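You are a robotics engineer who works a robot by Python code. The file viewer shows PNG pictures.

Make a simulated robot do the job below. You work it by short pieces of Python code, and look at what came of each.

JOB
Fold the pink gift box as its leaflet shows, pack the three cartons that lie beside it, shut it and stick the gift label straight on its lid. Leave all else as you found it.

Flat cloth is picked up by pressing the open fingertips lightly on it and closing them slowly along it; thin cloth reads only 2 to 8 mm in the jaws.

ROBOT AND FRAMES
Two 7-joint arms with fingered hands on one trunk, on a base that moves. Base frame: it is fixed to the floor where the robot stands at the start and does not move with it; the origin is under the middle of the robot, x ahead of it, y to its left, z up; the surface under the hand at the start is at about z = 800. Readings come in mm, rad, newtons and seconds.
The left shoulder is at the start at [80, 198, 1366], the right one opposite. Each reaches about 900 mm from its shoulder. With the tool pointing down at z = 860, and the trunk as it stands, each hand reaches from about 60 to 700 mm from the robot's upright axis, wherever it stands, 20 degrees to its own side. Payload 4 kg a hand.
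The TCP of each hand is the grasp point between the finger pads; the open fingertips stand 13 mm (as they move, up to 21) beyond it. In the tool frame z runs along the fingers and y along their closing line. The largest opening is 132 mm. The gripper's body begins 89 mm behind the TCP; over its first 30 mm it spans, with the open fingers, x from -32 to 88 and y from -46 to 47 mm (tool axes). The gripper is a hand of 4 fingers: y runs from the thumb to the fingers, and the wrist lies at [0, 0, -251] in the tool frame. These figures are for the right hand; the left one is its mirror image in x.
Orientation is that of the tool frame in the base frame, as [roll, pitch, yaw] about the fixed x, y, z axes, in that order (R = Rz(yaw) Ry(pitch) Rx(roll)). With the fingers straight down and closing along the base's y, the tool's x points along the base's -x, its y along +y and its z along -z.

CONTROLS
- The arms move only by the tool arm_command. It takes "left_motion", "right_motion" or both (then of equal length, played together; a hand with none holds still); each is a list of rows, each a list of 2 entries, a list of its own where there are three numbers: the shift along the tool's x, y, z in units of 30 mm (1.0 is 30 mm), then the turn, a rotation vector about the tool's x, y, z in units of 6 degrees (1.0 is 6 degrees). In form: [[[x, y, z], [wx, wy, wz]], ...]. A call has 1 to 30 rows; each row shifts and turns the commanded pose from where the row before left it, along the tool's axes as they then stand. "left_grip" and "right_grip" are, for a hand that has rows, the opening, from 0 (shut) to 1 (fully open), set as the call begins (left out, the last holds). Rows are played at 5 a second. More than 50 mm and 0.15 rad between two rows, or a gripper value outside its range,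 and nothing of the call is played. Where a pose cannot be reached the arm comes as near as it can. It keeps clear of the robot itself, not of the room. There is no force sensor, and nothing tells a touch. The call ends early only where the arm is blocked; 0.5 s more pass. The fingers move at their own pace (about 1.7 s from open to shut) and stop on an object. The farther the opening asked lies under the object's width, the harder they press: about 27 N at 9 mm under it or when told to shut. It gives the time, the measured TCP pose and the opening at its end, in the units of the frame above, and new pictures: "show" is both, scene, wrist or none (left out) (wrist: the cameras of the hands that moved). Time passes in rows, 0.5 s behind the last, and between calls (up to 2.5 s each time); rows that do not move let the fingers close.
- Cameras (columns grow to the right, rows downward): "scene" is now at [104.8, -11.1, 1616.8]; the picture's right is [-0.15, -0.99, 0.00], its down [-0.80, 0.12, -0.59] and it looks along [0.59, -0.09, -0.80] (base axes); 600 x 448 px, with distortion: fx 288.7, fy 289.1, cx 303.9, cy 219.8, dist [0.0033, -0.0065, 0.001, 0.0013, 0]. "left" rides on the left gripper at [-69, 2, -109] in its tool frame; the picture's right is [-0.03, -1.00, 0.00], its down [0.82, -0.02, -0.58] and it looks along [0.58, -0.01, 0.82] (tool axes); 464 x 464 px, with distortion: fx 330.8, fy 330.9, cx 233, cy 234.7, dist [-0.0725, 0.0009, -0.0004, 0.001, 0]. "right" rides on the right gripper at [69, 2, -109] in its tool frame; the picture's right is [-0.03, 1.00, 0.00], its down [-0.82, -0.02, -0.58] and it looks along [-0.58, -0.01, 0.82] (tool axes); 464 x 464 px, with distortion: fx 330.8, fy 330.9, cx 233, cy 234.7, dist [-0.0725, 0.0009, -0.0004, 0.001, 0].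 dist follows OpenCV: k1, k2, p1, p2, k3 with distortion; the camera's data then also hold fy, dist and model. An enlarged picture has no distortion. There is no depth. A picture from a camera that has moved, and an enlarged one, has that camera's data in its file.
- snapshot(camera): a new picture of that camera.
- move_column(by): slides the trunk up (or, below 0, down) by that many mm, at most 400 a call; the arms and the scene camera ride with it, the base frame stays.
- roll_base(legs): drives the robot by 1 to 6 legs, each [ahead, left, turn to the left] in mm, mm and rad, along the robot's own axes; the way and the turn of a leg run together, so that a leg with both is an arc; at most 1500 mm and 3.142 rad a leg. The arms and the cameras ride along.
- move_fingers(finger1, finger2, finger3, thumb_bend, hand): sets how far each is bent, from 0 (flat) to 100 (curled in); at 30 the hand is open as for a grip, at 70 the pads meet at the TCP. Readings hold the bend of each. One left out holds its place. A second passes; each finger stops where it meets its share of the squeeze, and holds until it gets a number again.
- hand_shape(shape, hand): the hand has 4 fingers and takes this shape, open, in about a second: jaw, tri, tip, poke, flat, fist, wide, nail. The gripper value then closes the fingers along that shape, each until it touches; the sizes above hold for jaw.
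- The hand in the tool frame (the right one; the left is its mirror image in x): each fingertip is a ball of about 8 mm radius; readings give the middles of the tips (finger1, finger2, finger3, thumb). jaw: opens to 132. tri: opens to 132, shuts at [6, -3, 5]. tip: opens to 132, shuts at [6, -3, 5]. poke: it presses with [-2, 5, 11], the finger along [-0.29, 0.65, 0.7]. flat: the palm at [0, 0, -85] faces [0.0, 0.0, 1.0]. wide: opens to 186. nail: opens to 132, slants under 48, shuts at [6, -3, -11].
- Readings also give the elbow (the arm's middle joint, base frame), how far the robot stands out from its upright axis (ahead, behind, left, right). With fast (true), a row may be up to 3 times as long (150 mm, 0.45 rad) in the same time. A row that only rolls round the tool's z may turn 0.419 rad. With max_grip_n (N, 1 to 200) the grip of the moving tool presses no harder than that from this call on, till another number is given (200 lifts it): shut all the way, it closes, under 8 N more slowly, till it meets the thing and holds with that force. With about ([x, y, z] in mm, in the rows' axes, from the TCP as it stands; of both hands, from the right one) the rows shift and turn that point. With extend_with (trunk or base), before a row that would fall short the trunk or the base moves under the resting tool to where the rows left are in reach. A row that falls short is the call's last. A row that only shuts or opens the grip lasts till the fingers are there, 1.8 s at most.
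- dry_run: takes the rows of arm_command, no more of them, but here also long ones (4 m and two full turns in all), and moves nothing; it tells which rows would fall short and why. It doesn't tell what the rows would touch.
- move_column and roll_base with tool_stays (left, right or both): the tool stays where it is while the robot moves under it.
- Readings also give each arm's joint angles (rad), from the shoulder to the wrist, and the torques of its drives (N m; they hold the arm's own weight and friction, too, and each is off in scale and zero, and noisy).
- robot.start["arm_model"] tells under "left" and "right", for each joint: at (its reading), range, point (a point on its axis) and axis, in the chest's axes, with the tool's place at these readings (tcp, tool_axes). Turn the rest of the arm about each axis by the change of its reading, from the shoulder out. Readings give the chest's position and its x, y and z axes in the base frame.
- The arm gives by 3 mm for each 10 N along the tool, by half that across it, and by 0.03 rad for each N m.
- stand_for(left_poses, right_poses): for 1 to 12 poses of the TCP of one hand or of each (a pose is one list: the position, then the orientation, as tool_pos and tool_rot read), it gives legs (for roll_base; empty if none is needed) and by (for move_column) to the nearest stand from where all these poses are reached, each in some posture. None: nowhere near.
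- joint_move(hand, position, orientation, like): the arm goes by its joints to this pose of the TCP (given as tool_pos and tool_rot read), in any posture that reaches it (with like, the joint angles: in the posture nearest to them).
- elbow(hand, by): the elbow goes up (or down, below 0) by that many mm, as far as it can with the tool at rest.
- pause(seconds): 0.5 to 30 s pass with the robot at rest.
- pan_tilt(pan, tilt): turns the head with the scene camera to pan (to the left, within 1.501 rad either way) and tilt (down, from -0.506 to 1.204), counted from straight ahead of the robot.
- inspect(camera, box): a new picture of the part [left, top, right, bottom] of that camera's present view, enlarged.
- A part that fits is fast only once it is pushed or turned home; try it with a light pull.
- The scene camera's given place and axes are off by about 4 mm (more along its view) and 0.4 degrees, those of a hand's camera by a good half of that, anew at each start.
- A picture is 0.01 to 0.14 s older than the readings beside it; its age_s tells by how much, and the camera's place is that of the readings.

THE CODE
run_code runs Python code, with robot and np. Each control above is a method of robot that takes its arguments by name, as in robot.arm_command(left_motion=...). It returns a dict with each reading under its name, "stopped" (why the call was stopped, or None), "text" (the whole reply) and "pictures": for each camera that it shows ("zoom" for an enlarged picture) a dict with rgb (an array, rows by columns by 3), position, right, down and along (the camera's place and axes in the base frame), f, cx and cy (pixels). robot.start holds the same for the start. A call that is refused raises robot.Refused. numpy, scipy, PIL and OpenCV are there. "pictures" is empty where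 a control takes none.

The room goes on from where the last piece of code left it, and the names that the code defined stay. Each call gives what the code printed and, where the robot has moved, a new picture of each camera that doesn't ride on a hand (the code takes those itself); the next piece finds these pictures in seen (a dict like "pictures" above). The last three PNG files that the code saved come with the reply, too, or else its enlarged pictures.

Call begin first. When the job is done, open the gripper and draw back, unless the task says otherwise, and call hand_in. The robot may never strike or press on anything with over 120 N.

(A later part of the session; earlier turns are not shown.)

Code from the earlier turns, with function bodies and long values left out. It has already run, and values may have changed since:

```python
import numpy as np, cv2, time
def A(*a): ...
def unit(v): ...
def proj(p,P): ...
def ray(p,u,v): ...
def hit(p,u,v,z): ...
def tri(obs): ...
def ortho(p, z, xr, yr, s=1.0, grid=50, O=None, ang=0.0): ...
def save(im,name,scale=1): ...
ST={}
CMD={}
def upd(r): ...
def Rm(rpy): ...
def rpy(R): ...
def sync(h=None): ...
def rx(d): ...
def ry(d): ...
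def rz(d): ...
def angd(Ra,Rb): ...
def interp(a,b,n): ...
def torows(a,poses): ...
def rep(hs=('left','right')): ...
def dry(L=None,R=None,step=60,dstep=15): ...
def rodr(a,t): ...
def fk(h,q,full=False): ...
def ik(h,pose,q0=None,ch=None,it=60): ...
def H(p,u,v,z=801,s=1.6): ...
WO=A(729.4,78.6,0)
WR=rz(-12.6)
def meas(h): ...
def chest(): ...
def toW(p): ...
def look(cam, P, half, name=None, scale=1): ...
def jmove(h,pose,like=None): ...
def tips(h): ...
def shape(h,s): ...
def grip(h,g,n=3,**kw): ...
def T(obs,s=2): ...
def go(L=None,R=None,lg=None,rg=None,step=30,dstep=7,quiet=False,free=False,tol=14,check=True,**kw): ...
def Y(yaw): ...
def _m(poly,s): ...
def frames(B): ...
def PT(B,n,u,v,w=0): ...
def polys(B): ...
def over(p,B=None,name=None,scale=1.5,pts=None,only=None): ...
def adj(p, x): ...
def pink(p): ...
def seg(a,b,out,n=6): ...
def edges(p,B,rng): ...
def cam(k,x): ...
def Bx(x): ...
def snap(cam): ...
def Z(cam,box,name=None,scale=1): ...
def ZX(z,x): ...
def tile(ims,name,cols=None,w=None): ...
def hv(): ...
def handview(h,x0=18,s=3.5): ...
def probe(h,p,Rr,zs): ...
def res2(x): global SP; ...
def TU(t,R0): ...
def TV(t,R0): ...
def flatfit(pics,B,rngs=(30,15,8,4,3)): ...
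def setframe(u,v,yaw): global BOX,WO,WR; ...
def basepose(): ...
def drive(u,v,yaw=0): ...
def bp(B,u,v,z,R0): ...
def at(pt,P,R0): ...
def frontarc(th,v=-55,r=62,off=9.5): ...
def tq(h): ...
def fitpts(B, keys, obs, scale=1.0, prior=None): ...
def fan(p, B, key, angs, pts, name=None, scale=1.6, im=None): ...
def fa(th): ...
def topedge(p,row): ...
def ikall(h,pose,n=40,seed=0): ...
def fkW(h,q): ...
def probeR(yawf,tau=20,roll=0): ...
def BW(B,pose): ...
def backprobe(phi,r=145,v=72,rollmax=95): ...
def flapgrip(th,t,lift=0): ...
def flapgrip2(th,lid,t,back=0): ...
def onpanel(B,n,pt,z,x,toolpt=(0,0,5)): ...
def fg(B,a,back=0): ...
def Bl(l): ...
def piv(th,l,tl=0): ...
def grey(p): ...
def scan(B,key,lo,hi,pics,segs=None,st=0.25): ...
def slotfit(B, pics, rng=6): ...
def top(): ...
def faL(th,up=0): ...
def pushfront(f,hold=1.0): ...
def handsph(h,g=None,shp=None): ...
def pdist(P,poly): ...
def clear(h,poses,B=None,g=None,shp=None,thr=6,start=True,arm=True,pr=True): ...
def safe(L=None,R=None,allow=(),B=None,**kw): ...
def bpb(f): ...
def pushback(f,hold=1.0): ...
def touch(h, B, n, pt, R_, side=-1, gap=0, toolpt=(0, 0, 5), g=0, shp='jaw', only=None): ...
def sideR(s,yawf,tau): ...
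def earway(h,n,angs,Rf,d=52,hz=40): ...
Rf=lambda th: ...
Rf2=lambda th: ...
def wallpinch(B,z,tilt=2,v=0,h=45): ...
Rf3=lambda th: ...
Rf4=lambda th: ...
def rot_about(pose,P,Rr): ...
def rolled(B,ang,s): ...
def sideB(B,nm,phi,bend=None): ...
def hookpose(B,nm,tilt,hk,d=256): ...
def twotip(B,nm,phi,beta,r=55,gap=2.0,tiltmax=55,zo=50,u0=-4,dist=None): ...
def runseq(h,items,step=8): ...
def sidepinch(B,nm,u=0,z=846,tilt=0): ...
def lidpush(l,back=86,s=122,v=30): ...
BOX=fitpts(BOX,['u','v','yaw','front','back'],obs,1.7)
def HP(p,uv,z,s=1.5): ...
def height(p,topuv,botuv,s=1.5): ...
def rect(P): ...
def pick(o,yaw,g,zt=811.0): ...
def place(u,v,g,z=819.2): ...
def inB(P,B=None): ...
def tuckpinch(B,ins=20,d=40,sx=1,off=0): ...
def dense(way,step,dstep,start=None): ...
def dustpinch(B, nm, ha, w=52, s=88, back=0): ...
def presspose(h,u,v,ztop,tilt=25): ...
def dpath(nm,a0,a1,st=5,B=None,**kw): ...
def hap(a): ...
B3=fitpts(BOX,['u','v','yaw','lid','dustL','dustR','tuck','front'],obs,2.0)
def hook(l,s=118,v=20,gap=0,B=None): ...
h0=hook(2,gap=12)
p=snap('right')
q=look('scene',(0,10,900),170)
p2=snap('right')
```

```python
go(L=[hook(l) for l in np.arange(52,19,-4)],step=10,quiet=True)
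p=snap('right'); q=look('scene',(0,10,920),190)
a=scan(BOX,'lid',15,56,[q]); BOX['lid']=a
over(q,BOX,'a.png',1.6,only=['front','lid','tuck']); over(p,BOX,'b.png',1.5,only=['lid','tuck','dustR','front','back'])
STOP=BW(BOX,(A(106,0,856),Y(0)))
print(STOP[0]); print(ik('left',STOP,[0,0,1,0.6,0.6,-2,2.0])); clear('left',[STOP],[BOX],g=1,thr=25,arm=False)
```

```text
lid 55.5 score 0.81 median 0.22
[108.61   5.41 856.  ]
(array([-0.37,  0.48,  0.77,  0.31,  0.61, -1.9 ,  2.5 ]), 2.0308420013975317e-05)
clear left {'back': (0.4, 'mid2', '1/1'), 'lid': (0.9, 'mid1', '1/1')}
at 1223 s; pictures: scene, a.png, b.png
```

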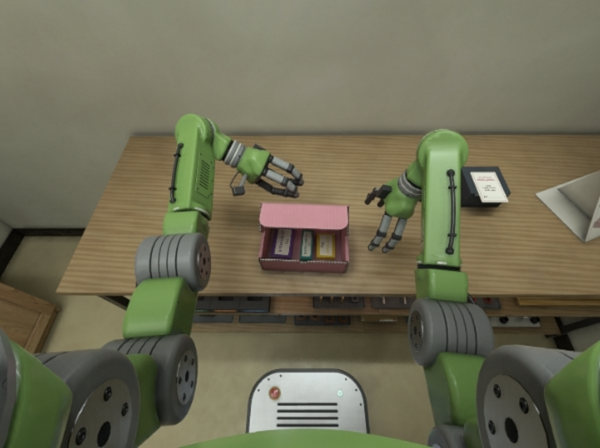

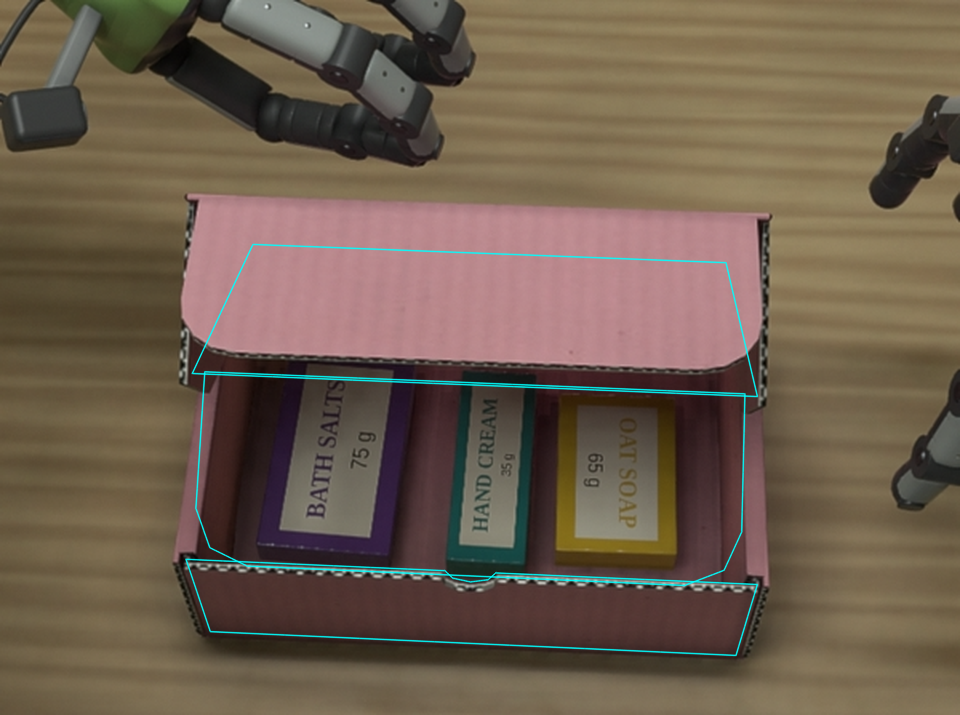

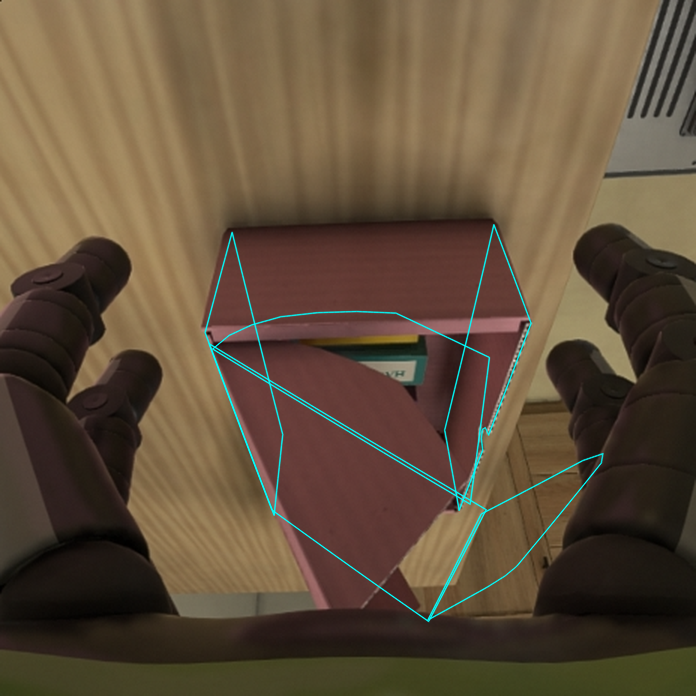

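```python
a=scan(BOX,'lid',15,42,[q]); BOX['lid']=a
STOP=BW(BOX,(A(106,0,856),Y(0)))
clear('left',[STOP],[BOX],g=1,thr=25,arm=False)
w=[(A(120,80,1000),TV(-35,Y(220))),(A(135,60,980),TV(-15,Y(290))),BW(BOX,(A(130,10,950),Y(0))),BW(BOX,(A(120,0,856),Y(0)))]
safe(L=w,lg=1.0,step=20)
safe(L=BW(BOX,(A(107.5,0,856),Y(0))),step=5,allow=('back','lid'))
q=look('scene',(20,10,920),220); over(q,BOX,'a.png',1.6,only=['front','lid','tuck'])
p=snap('left'); over(p,BOX,'b.png',1.5,only=['lid','back'])
p2=snap('right'); over(p2,BOX,'c.png',1.5,only=['lid','back','front','tuck'])
```

```text
lid 29.1 score 0.51 median 0.22
clear left {'back': (0.4, 'mid2', '1/1'), 'lid': (0.9, 'mid1', '1/1')}
  left pos [121.6    5.73 857.  ] err [-0.99  1.06  1.  ] ang 0.2 w 131.6 q [-0.36, 0.56, 0.84, 0.12, 0.58, -1.83, 2.46]
  left pos [109.55   6.61 858.3 ] err [-0.55  1.28  2.3 ] ang 0.3 w 131.6 q [-0.37, 0.47, 0.94, 0.13, 0.59, -1.86, 2.48]
at 1232 s; pictures: scene, a.png, b.png, c.png
```

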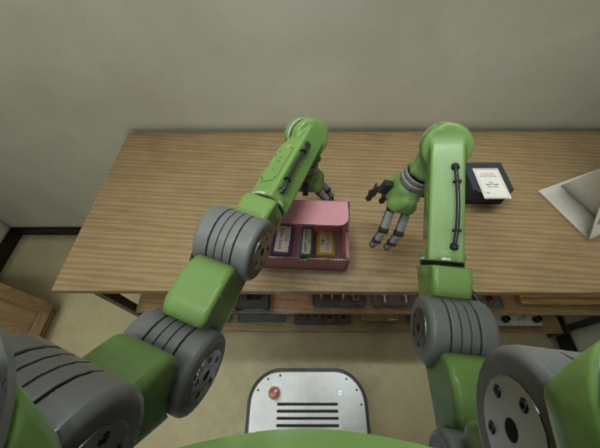

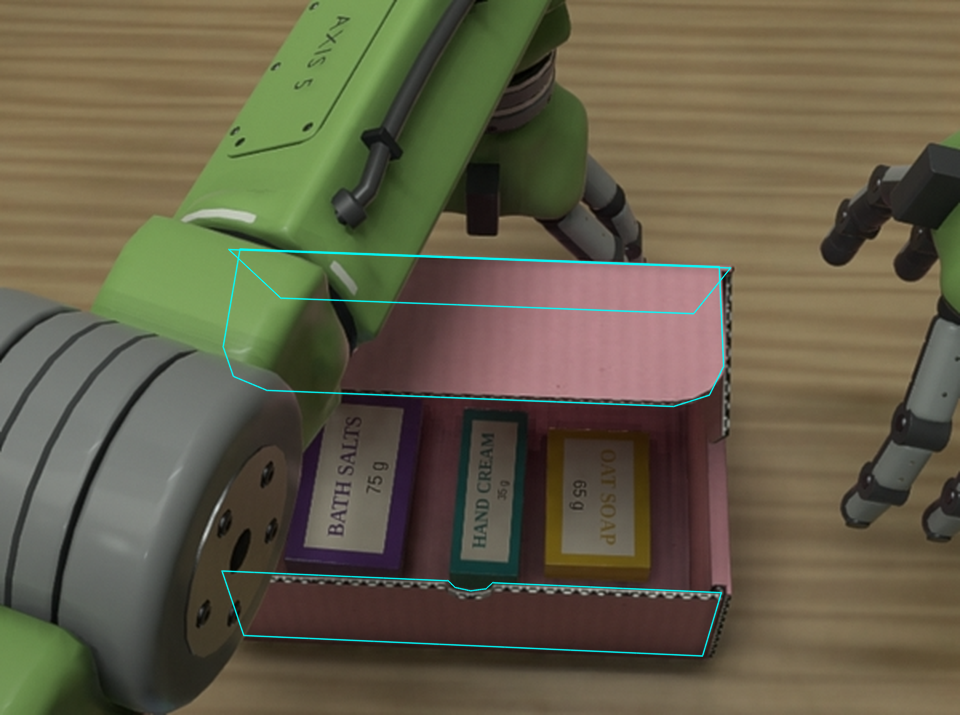

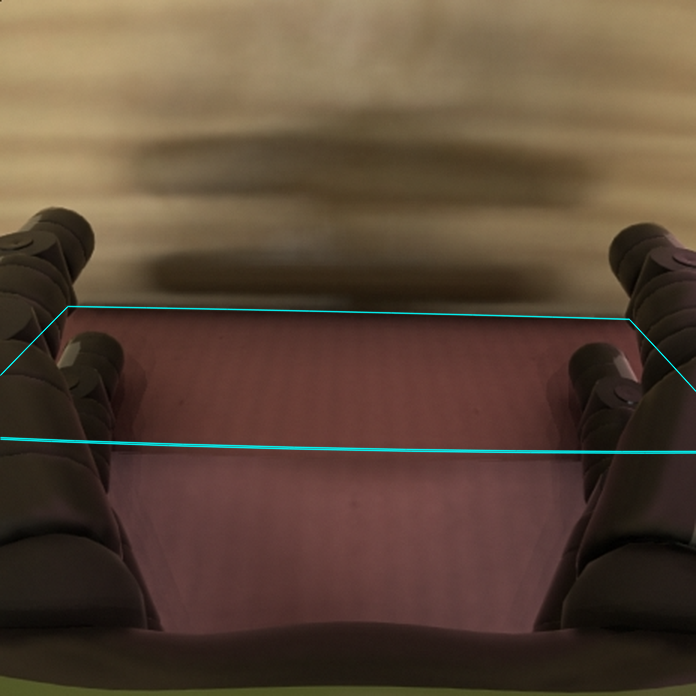

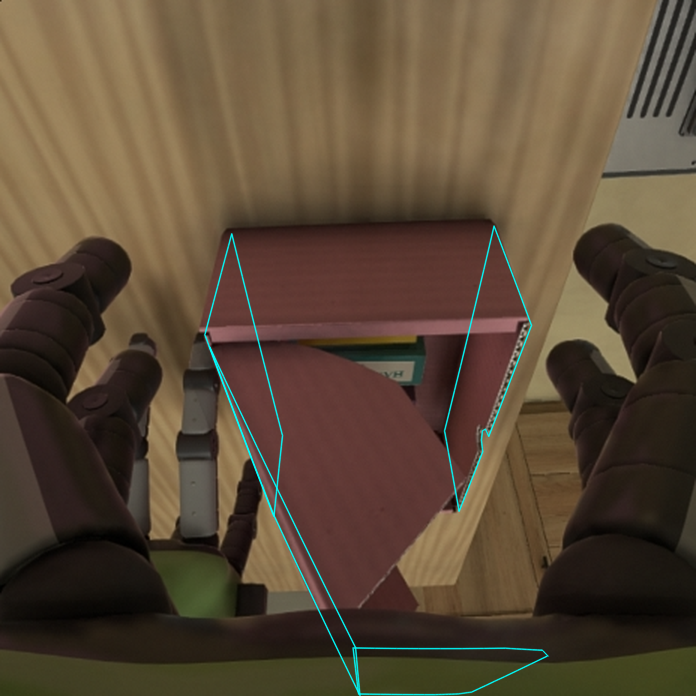

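```python
def straddle(l,th,d,D=76,v=-35,lam=45,B=None,pmin=-18,r=8.0):
    B2=dict(B or BOX,lid=l,tuck=th); F=frames(B2)
    Pl=PT(B2,'tuck',296+d,v,-2.4-r)
    es=np.linspace(3,110,400); Pus=np.array([F['lid'][0]@A(296-e,v,-2.4-r)+F['lid'][1] for e in es])
    j=np.abs(np.linalg.norm(Pus-Pl,axis=1)-D).argmin(); Pu=Pus[j]
    Rb=rz(B2['yaw']); w=Rb.T@unit(Pu-Pl); pitch=max(np.degrees(np.arctan2(w[2],w[0])),pmin)
    w=Rb@A(np.cos(np.radians(pitch)),0,np.sin(np.radians(pitch))); vv=Rb@A(0,1,0); z0=np.cross(vv,w)
    c,s=np.cos(np.radians(lam)),np.sin(np.radians(lam)); R_=ZX(z0*c+vv*s,-vv*c+z0*s)
    return (Pl+w*D/2-R_@A(18,0,5),R_),B2,es[j],pitch
way=[(29,61,45),(40,66,44),(50,76,44),(55,92,46),(58,105,48),(64,107,47),(71,105,35)]
q=np.array(ST['right_joint angles'])
for wv in way:
    ps,B2,e,pt=straddle(*wv); q,err=ik('right',ps,q); print(wv,'e %.0f pitch %.0f'%(e,pt),ps[0],round(err,3),q,'tip',inB(PT(B2,'tuck',366,0,-2.4)))
    clear('right',[ps],[B2],g=0.455,thr=6,arm=False)
print('wall top inner',inB(PT(BOX,'front',-151,30,0)), WR.T@(np.array(ST['left_elbow'])-WO))
```

```text
(29, 61, 45) e 32 pitch -18 [   8.59  -15.15 1020.45] 0.0 [ 0.01 -0.08  1.56  0.34  1.85 -2.5  -1.71] tip [ -59.19    0.   1009.47]
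clear right {'tuck': (0.0, 'tip0', '1/1')}
(40, 66, 44) e 34 pitch -15 [-15.29 -13.89 995.31] 0.0 [ 0.01 -0.3   1.61  0.51  1.77 -2.42 -1.81] tip [-80.8   0.  975. ]
clear right {'lid': (0.1, 'tip3', '1/1'), 'tuck': (0.0, 'tip0', '1/1')}
(50, 76, 44) e 38 pitch -1 [-33.02 -12.95 972.35] 0.001 [ 0.   -0.6   1.58  0.9   1.57 -2.19 -2.11] tip [-89.63   0.   935.31]
clear right {'lid': (0.0, 'tip3', '1/1'), 'tuck': (0.0, 'tip0', '1/1')}
(55, 92, 46) e 44 pitch 10 [-37.03 -12.74 954.17] 0.0 [-0.01 -0.73  1.47  1.15  1.43 -1.98 -2.36] tip [-80.01   0.   907.04]
clear right {'lid': (-0.0, 'tip3', '1/1'), 'tuck': (0.0, 'tip0', '1/1')}
(58, 105, 48) e 52 pitch 16 [-34.28 -12.88 941.36] 0.0 [-0.01 -0.76  1.39  1.24  1.36 -1.86 -2.5 ] tip [-67.15  -0.   891.74]
clear right {'lid': (-0.0, 'tip3', '1/1'), 'tuck': (0.0, 'tip0', '1/1')}
(64, 107, 47) e 55 pitch 21 [-37.97 -12.69 928.87] 0.0 [-0.01 -0.81  1.32  1.32  1.3  -1.75 -2.63] tip [-65.5    0.   876.02]
clear right {'lid': (-0.0, 'tip3', '1/1'), 'tuck': (0.0, 'tip0', '1/1')}
(71, 105, 35) e 61 pitch 16 [-37.84 -12.7  920.75] 0.0 [-0.01 -0.76  1.34  1.24  1.34 -1.81 -2.56] tip [-66.73  -0.   858.88]
clear right {'lid': (0.1, 'tip3', '1/1'), 'tuck': (0.0, 'tip0', '1/1')}
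wall top inner [-75.78  30.   877.18] [-179.57  116.9  1156.8 ]
at 1232 s; pictures: none, as the robot has not moved
```

```python
def hh(psR,gR,psL=None,gL=None):
    psL=psL or CMD['left']; S,N=handsph('right',gR); S2,N2=handsph('left',gL)
    P=S[:,:3]@psR[1].T+psR[0]; Q=S2[:,:3]@psL[1].T+psL[0]; r2=S2[:,3]
    c,Rc=chest(); pts=fk('left',np.array(ST['left_joint angles']),True)[2]@Rc.T+c
    Q=np.vstack([Q,np.linspace(pts[5],pts[3],8)]); r2=np.r_[r2,[58]*8]; N2=N2+['fore']*8
    D_=np.linalg.norm(P[:,None]-Q[None],axis=-1)-S[:,3][:,None]-r2[None]; i,j=np.unravel_index(D_.argmin(),D_.shape); return round(float(D_.min())),N[i],N2[j]
way=[(29,61,48,-70),(40,66,45,-65),(50,76,44,-50),(55,92,46,-45),(58,105,48,-45),(64,107,47,-45),(71,105,35,-45)]
SP=lambda w,**k: straddle(w[0],w[1],w[2],v=w[3],**k)
for wv in way: print(wv,hh(SP(wv)[0],0.455))
s0=SP(way[0])[0]; sup=(s0[0]+A(0,0,22),s0[1]); print(hh(sup,0.455))
safe(R=[(A(10,-190,990),TV(35,Y(87))),(sup[0]+A(0,-110,10),sup[1]),sup],rg=0.455,step=20)
q=look('scene',(0,-10,940),200); over(q,BOX,'a.png',1.6,only=['front','lid','tuck']); print(ST['right_fingertips'])
```

```text
(29, 61, 48, -70) (23, 'tip2', 'box')
(40, 66, 45, -65) (30, 'tip2', 'box')
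(50, 76, 44, -50) (34, 'mid2', 'box')
(55, 92, 46, -45) (39, 'mid2', 'box')
(58, 105, 48, -45) (40, 'mid2', 'box')
(64, 107, 47, -45) (48, 'mid2', 'box')
(71, 105, 35, -45) (50, 'mid2', 'box')
(26, 'mid2', 'wrist')
right hand would fall short: row 6, 7 (row 6: joint 3, 6 at its end (1 is at the shoulder); short by 18.0 mm and 0.087 rad; another posture of the arm reaches the last pose; with extend_with the robot looks for a place from which the rows are in reach)
Traceback (most recent call last):
  File "code183", line 11, in <module>
    safe(R=[(A(10,-190,990),TV(35,Y(87))),(sup[0]+A(0,-110,10),sup[1]),sup],rg=0.455,step=20)
    ~~~~^^^^^^^^^^^^^^^^^^^^^^^^^^^^^^^^^^^^^^^^^^^^^^^^^^^^^^^^^^^^^^^^^^^^^^^^^^^^^^^^^^^^^
RuntimeError: dry run fails (13 rows)
at 1232 s; pictures: scene
```

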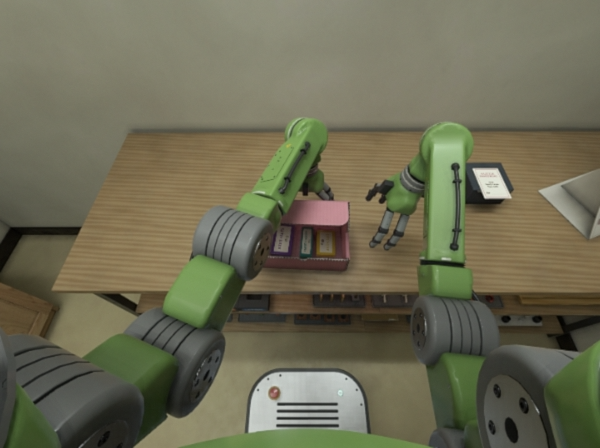

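```python
SP=lambda w,**k: straddle(w[0],w[1],w[2],v=w[3],pmin=-3,**k)
way=[(29,61,48,-70),(40,66,45,-65),(50,74,44,-50),(55,90,46,-45),(58,105,48,-45),(64,107,47,-45),(71,105,35,-45)]
s0=SP(way[0])[0]; sup=(s0[0]+A(0,0,16),s0[1]); print(hh(sup,0.455),hh(s0,0.455))
safe(R=[(A(10,-190,990),TV(40,Y(87))),(sup[0]+A(0,-90,5),sup[1]),sup],rg=0.455,step=20)
q=look('scene',(0,-10,940),200); over(q,BOX,'a.png',1.6,only=['front','lid','tuck']); print(ST['right_fingertips'])
```

```text
(20, 'mid2', 'fore') (30, 'mid2', 'wrist')
  right pos [  -0.43  -51.26 1047.9 ] err [-1.81 -1.44  0.84] ang 0.3 w 60.0 q [0.09, -0.3, 1.56, 0.78, 1.92, -2.58, -1.73]
[[18.1, 37.7, 5.2], [-18.2, 37.9, 5.6], [-17.8, -37.2, 5.0], [18.0, -37.7, 4.6]]
at 1236 s; pictures: scene, a.png
```

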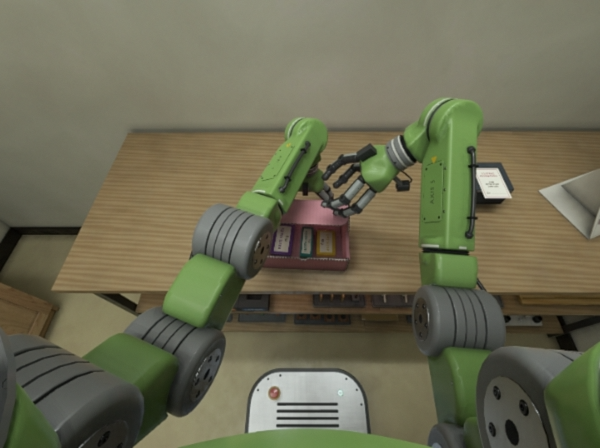

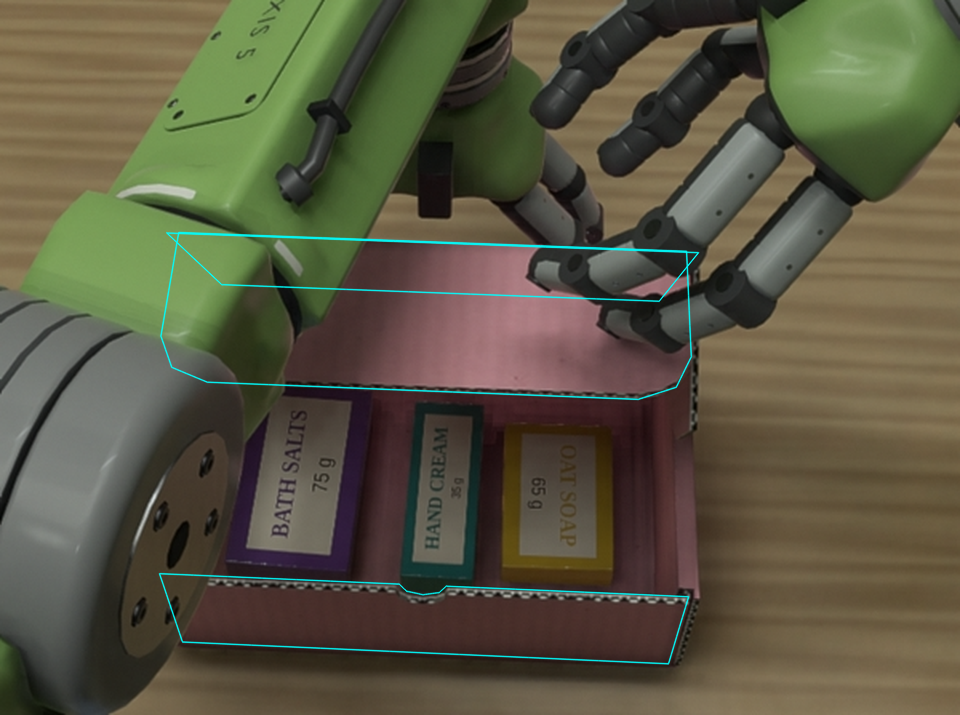

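```python
def spath(ws,n=4):
    out=[]
    for a,b in zip(ws[:-1],ws[1:]):
        for t in np.linspace(0,1,n+1)[1:]: out.append(SP(tuple(np.array(a)*(1-t)+np.array(b)*t))[0])
    return out
go(R=s0,step=6,quiet=True)
go(R=spath(way[:3],5),step=8)
q=look('scene',(0,-10,910),170); over(q,dict(BOX,lid=50,tuck=73),'a.png',1.6,only=['front','lid','tuck'])
go(R=spath(way[2:5],5),step=6); print(ST['right_fingertips']); rep(['left'])
q=look('scene',(0,-10,910),170); over(q,dict(BOX,lid=58,tuck=102),'b.png',2,only=['front','lid','tuck'])
p=snap('right'); over(p,dict(BOX,lid=58,tuck=102),'c.png',1.5,only=['lid','tuck','front'])
```

```text
right pos [-35.2 -29.3 972.6] err [-1.01 -1.39 -0.75] ang 0.2 w 60.3 q [0.05, -0.5, 1.36, 1.1, 1.7, -2.35, -1.96]
  right pos [-37.07 -24.24 941.8 ] err [-2.26 -1.37  0.44] ang 0.3 w 60.6 q [0.03, -0.62, 1.12, 1.45, 1.44, -1.99, -2.4]
[[17.5, 39.6, 5.0], [-18.2, 37.9, 5.6], [-17.8, -37.2, 5.0], [18.0, -37.7, 4.6]]
  left pos [109.89   7.39 856.6 ] err [-0.21  2.06  0.6 ] ang 0.4 w 131.7 q [-0.37, 0.5, 0.95, 0.05, 0.56, -1.8, 2.45]
at 1242 s; pictures: scene, a.png, b.png, c.png
```

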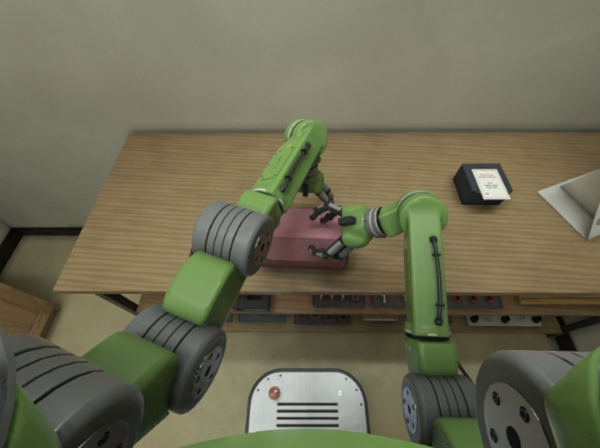

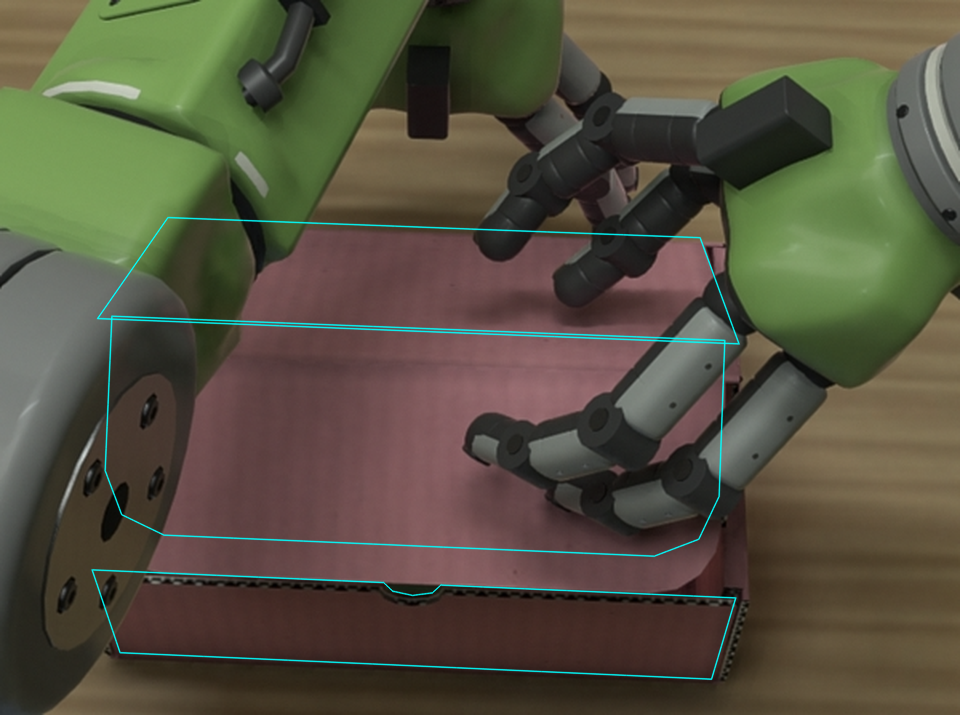

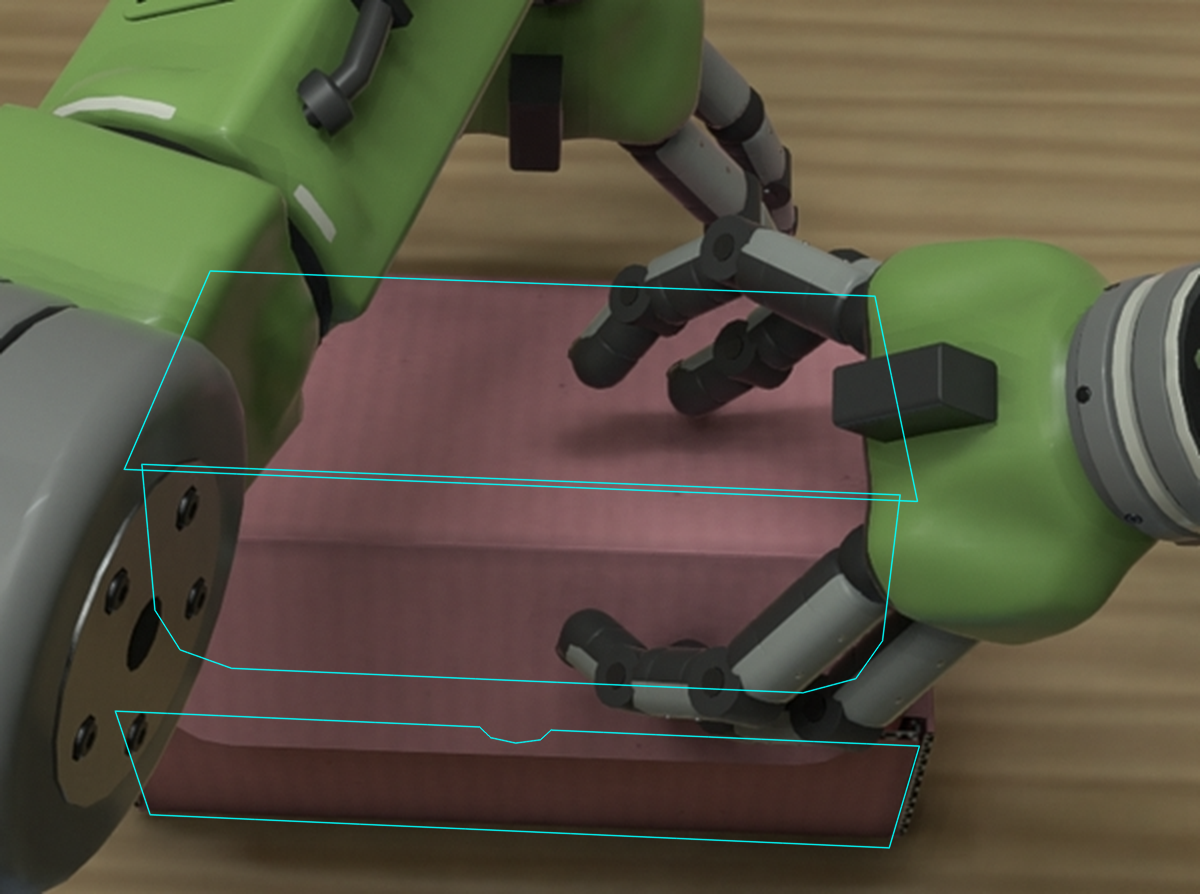

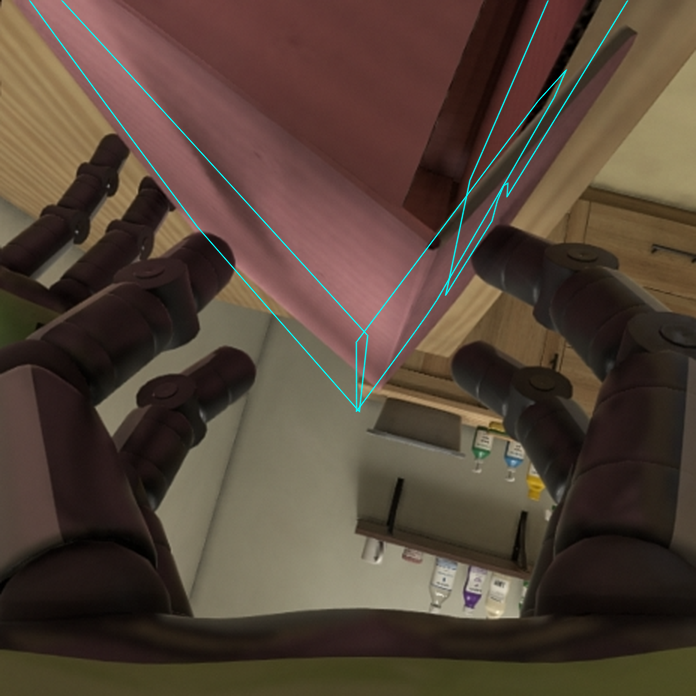

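```python
obs=[(p,'lid',(296,-104.5,-1.2),(433,246),1.5),(p,'lid',(296,104.5,-2.4),(378,390),1.5),(p,'tuck',(352,-99,-1.2),(625,38),1.5),(q,'lid',(296,0,-1.2),(520,548),2),(q,'tuck',(366,0,-1.2),(517,754),2)]
B4=fitpts(dict(BOX,lid=66,tuck=92),['lid','tuck','u'],obs)
F=frames(B4); tp=tips('right')
print('tips in tuck',(tp-F['tuck'][1])@F['tuck'][0]); print('tips in lid',(tp-F['lid'][1])@F['lid'][0])
print('tuck tip',inB(PT(B4,'tuck',366,0,0),B4))
over(p,B4,'a.png',1.5,only=['lid','tuck','front']); over(q,B4,'b.png',1.6,only=['lid','tuck','front'])
```

```text
{'lid': 65.1, 'tuck': 90.4, 'u': 5.0} res [ 1.6  0.5 -2.2  0.2  5.3 -3.8 -1.4 -7.7 -1.9 -5.8]
tips in tuck [[329.24 -46.38  -8.56]
 [309.74 -20.71 -24.03]
 [259.24 -21.17  31.56]
 [277.41 -46.75  48.8 ]]
tips in lid [[303.3  -46.38  32.29]
 [318.92 -20.71  12.92]
 [263.73 -21.17 -38.01]
 [246.35 -46.75 -19.97]]
tuck tip [-82.36   0.   878.84]
at 1242 s; pictures: a.png, b.png
```

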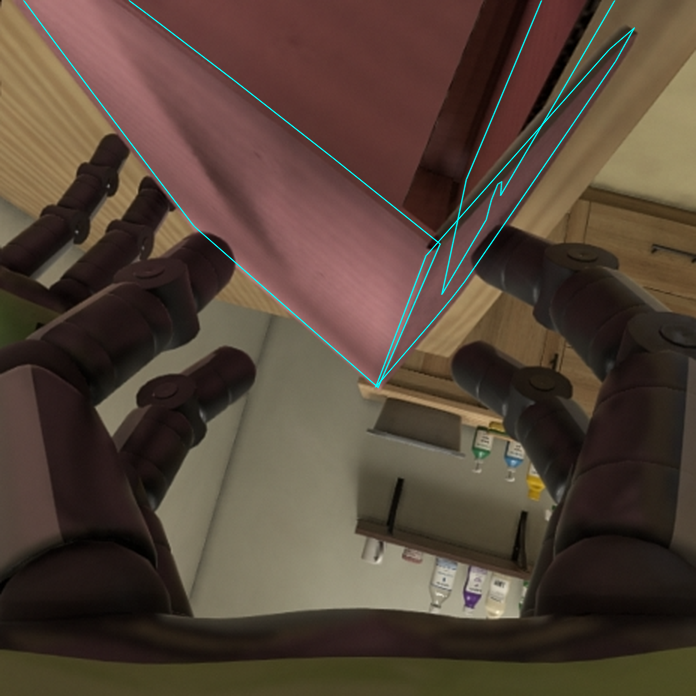

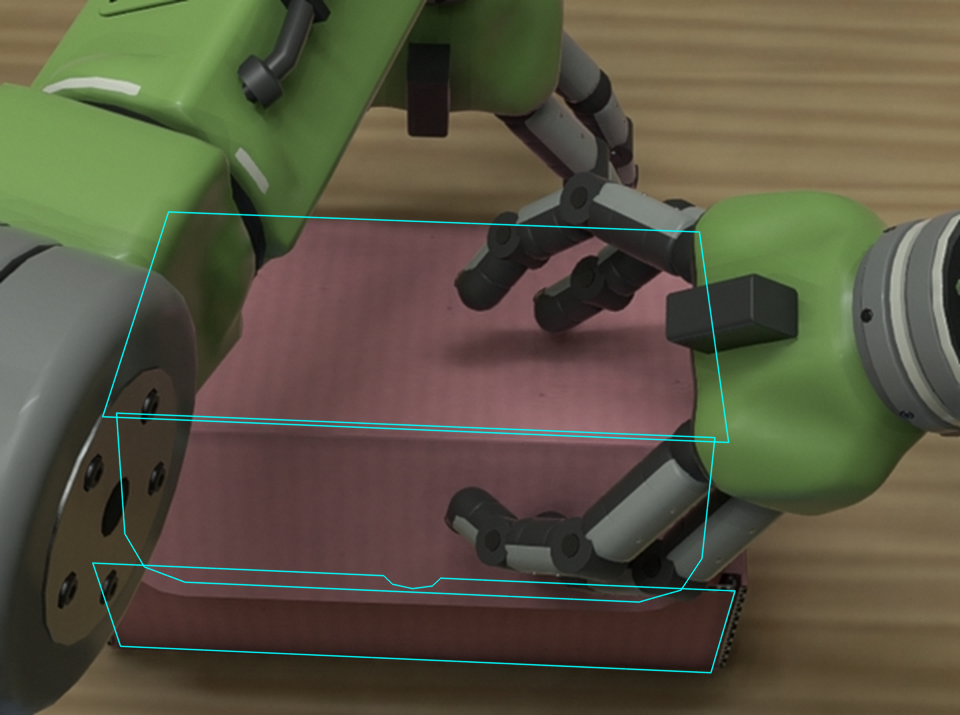

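```python
B5=dict(BOX,u=5.0)
def Plow(l,th,d,B=B5): return PT(dict(B,lid=l,tuck=th),'tuck',296+d,-46,-10.4)
c0=CMD['right']; P0=Plow(65.1,90.4,33)
def rel(l,th,d=33,R_=None):
    R_=c0[1] if R_ is None else R_
    return (c0[0]+c0[1]@A(18,38,5)+Plow(l,th,d)-P0-R_@A(18,38,5),R_)
for w in((57,91),(56,101),(64,102),(70,101)):
    ps=rel(*w); B2=dict(B5,lid=w[0],tuck=w[1]); F=frames(B2); tp=meas('right')[0]-c0[0]+ps[0]+np.array(ST['right_fingertips'])@ps[1].T
    print(w,ps[0],'rear finger over lid',((tp[3]-F['lid'][1])@F['lid'][0]),'tip',inB(PT(B2,'tuck',366,0,-2.4),BOX),'finger',inB(tp[0],BOX))
go(R=[rel(l,91) for l in(63,61,59,57)],step=5)
q=look('scene',(0,-10,910),170); over(q,dict(B5,lid=57,tuck=91),'a.png',1.6,only=['front','lid','tuck'])
p=snap('right'); over(p,dict(B5,lid=57,tuck=91),'b.png',1.5,only=['lid','tuck','front'])
```

```text
(57, 91) [-27.51 -23.26 962.2 ] rear finger over lid [254.   -46.88 -27.81] tip [-79.73   0.12 902.22] finger [-64.18 -46.13 936.31]
(56, 101) [-22.26 -23.53 960.46] rear finger over lid [249.16 -46.88 -27.66] tip [-68.79   0.12 898.74] finger [-58.92 -46.13 934.57]
(64, 102) [-28.52 -23.2  940.07] rear finger over lid [240.58 -46.88 -20.09] tip [-69.18   0.12 877.53] finger [-65.2  -46.13 914.18]
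(70, 101) [-32.25 -23.01 924.83] rear finger over lid [235.92 -46.88 -13.81] tip [-69.61   0.12 862.23] finger [-68.93 -46.13 898.94]
  right pos [-28.91 -23.41 962.4 ] err [-1.4  -0.16  0.2 ] ang 0.2 w 60.2 q [0.03, -0.59, 1.17, 1.43, 1.47, -2.04, -2.34]
at 1244 s; pictures: scene, a.png, b.png
```

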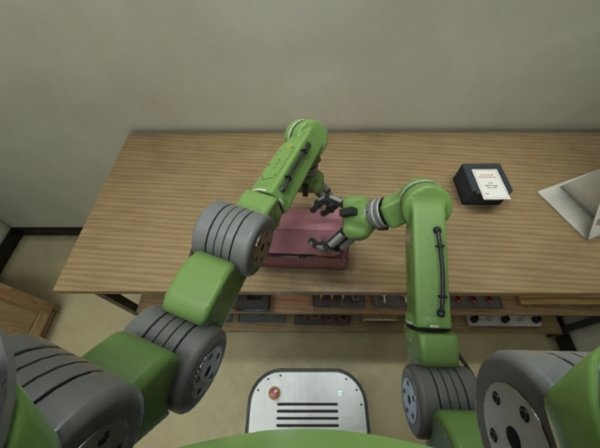

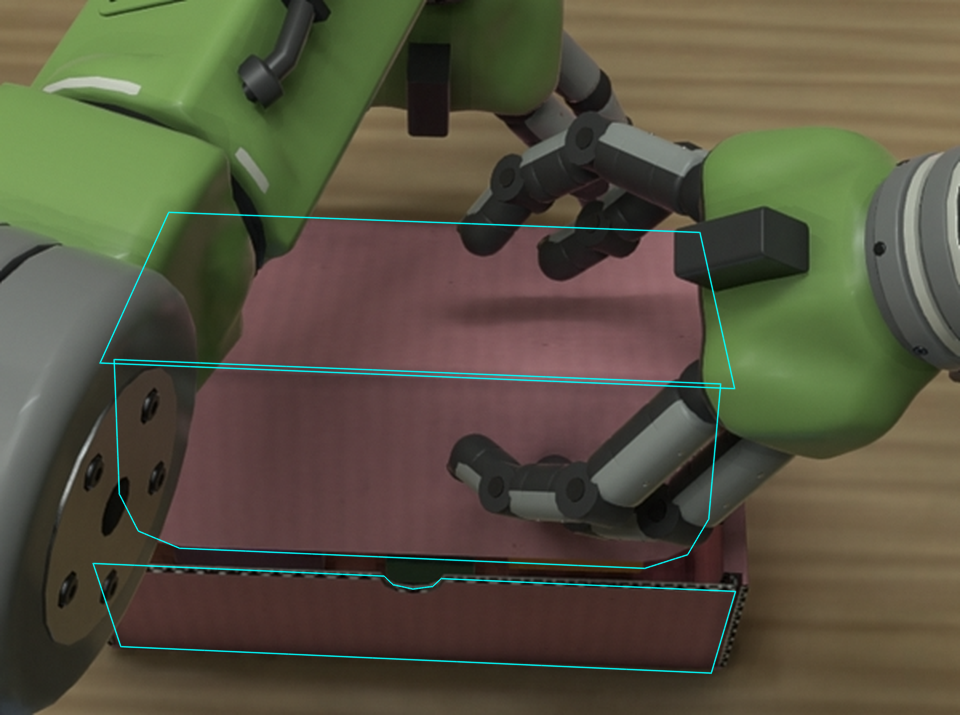

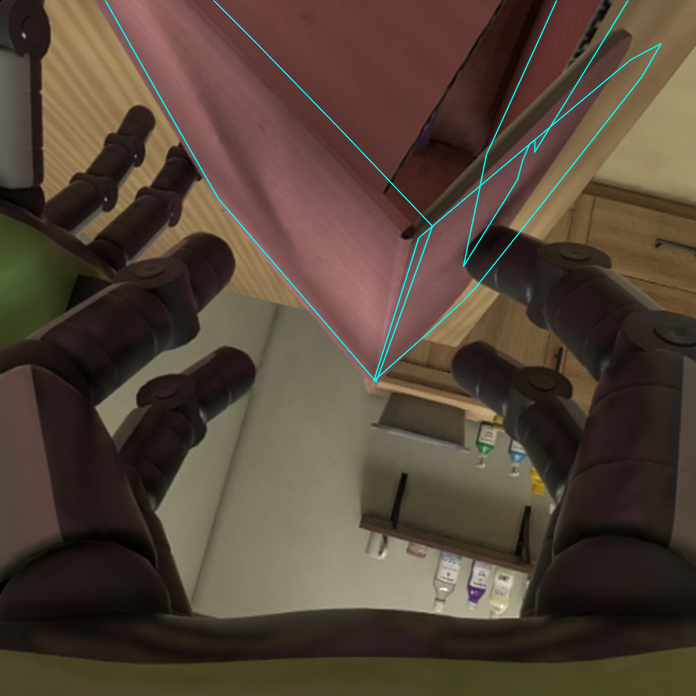

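```python
go(R=[rel(56.5,t) for t in(94,97,100,103)]+[rel(l,103) for l in(58,60,61.5)],step=5); print(ST['right_fingertips']); rep(['left'])
q=look('scene',(-40,-10,900),140); over(q,dict(B5,lid=61.5,tuck=102),'a.png',2,only=['front','lid','tuck'])
p=snap('right'); over(p,dict(B5,lid=61.5,tuck=102),'b.png',1.5,only=['lid','tuck','front'])
```

```text
right pos [-25.6  -24.48 947.1 ] err [ 0.63 -1.16  1.01] ang 0.3 w 59.8 q [0.03, -0.58, 1.13, 1.42, 1.44, -2.0, -2.38]
[[18.2, 38.9, 4.8], [-18.2, 37.9, 5.6], [-17.8, -37.2, 5.0], [18.0, -37.7, 4.6]]
  left pos [110.14   7.59 856.7 ] err [0.03 2.26 0.7 ] ang 0.4 w 131.7 q [-0.37, 0.5, 0.95, 0.05, 0.56, -1.8, 2.46]
at 1246 s; pictures: scene, a.png, b.png
```

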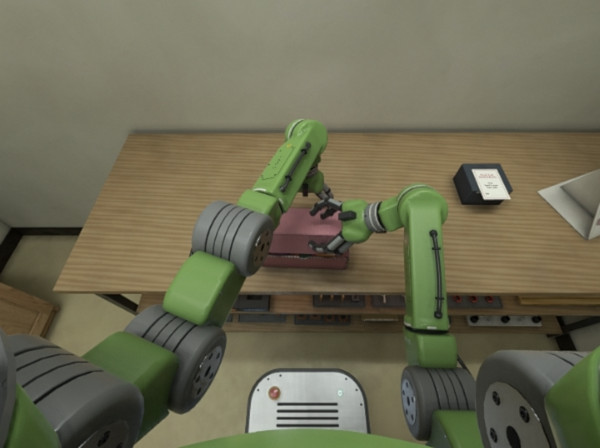

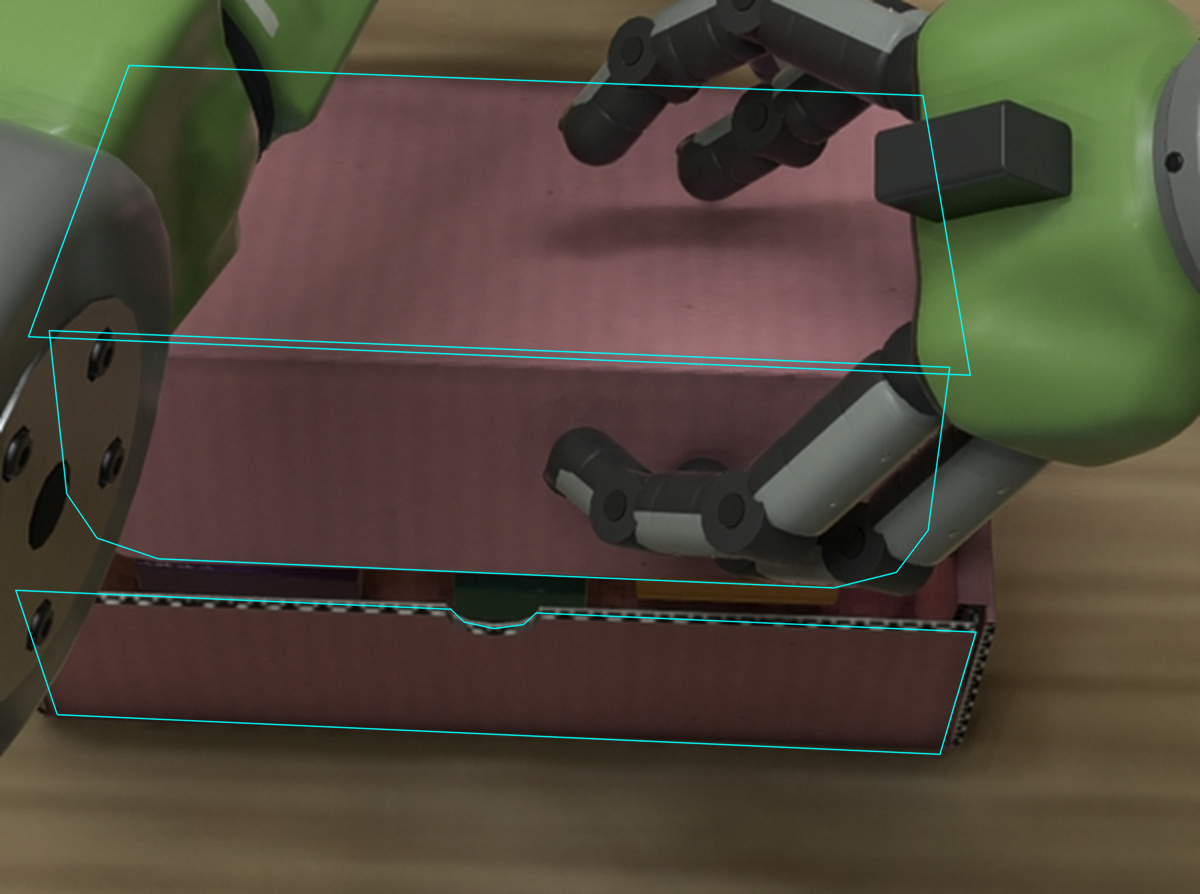

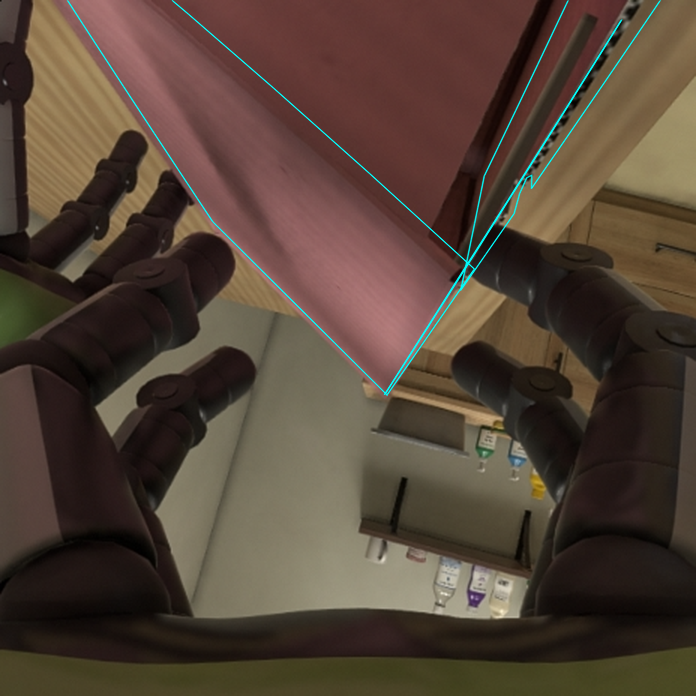

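```python
go(R=[rel(l,t) for l,t in((63,103),(65,102),(67,101),(69,100),(71,99.5),(72,99))],step=5); print(ST['right_fingertips']); rep(['left'])
q=look('scene',(-40,-10,900),140); over(q,dict(B5,lid=72,tuck=99),'a.png',1.6,only=['front','lid'])
p=snap('right'); over(p,dict(B5,lid=72,tuck=99),'b.png',1.5,only=['lid','tuck','front'])
B2=dict(B5,lid=72,tuck=99); F=frames(B2); print((tips('right')-F['lid'][1])@F['lid'][0])
```

```text
right pos [-35.95 -23.8  921.1 ] err [-1.92 -0.89  1.  ] ang 0.1 w 60.0 q [0.03, -0.6, 1.06, 1.44, 1.41, -1.94, -2.46]
[[18.3, 37.7, 6.1], [-18.2, 37.9, 5.6], [-17.8, -37.2, 5.0], [18.0, -37.7, 4.6]]
  left pos [110.15   7.27 856.5 ] err [0.05 1.94 0.5 ] ang 0.4 w 131.7 q [-0.37, 0.5, 0.95, 0.05, 0.56, -1.8, 2.45]
[[295.76 -45.61  32.88]
 [311.28 -20.15  11.82]
 [250.49 -20.73 -32.28]
 [235.39 -46.33 -12.32]]
at 1248 s; pictures: scene, a.png, b.png
```

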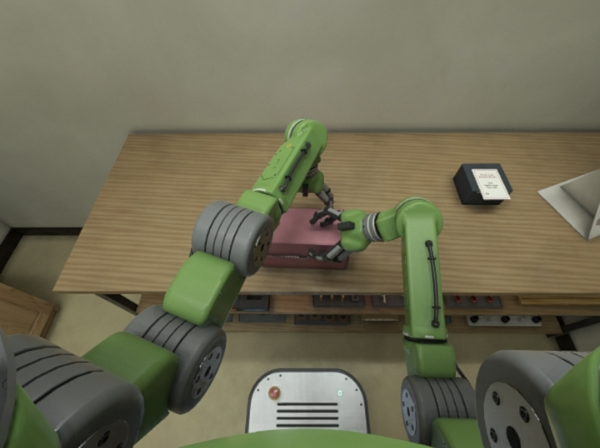

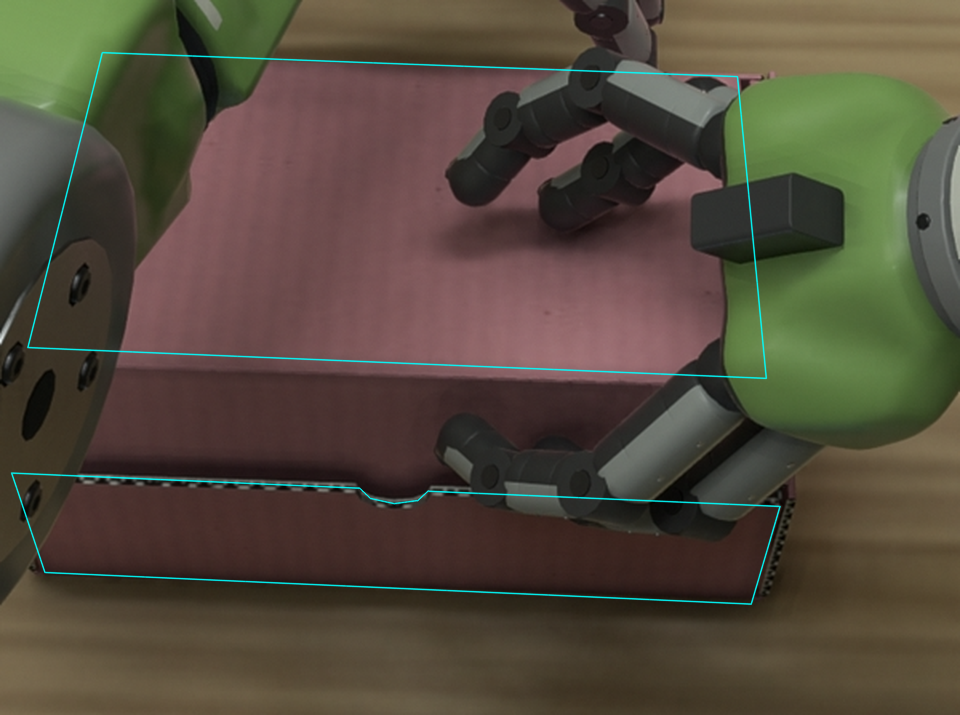

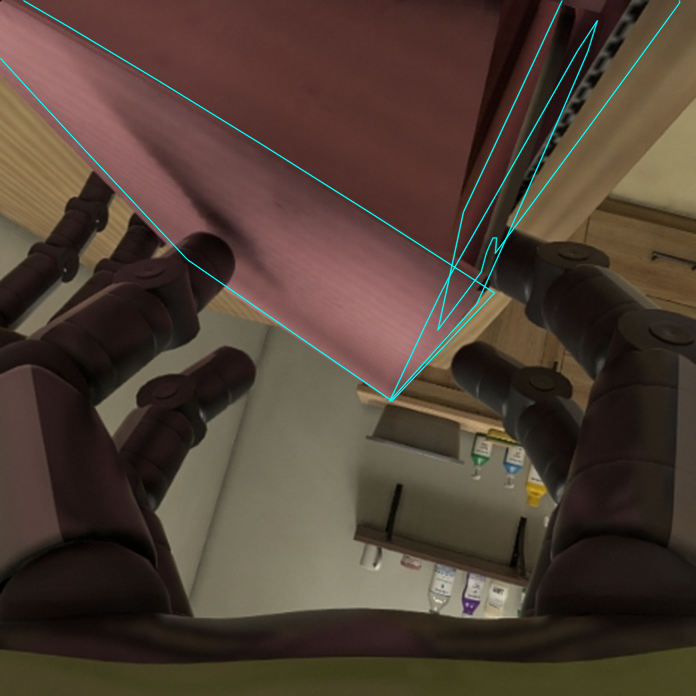

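```python
def lidpress(l,s,pitch,v=-40,lam=45,B=B5,dz=0):
    B2=dict(B,lid=l); Rb=rz(B2['yaw']); w=Rb@A(np.cos(np.radians(pitch)),0,np.sin(np.radians(pitch))); vv=Rb@A(0,1,0); z0=np.cross(vv,w)
    c,s_=np.cos(np.radians(lam)),np.sin(np.radians(lam)); R_=ZX(z0*c+vv*s_,-vv*c+z0*s_)
    return (PT(B2,'lid',151+s,v,-10.4)+A(0,0,dz)-R_@A(18,-38,5),R_)
go(R=[lidpress(72.5,100,12,v=-45),lidpress(73,118,4)],step=6)
q=look('scene',(-40,-10,900),140); over(q,dict(B5,lid=73,tuck=97),'a.png',1.4,only=['front','lid'])
go(R=[lidpress(l,118,0) for l in(76,79,82,85,88,90,91.7)],step=5); print(ST['right_fingertips'])
q=look('scene',(-20,-10,880),150); over(q,dict(B5,lid=91.7,tuck=90),'b.png',1.6,only=['front'])
p=snap('right'); over(p,dict(B5,lid=91.7,tuck=90),'c.png',1.5,only=['lid','front'])
```

```text
right pos [-67.35 -16.52 938.2 ] err [-0.27 -0.48  0.75] ang 0.4 w 60.4 q [0.01, -0.66, 1.22, 1.37, 1.54, -2.16, -2.17]
  right pos [-75.29 -17.37 904.2 ] err [-0.02 -1.76  1.4 ] ang 0.2 w 59.1 q [0.01, -0.63, 1.16, 1.3, 1.53, -2.14, -2.19]
[[17.7, 37.8, 4.4], [-18.2, 37.9, 5.6], [-17.8, -37.2, 5.0], [18.1, -36.8, 5.2]]
at 1253 s; pictures: scene, a.png, b.png, c.png
```

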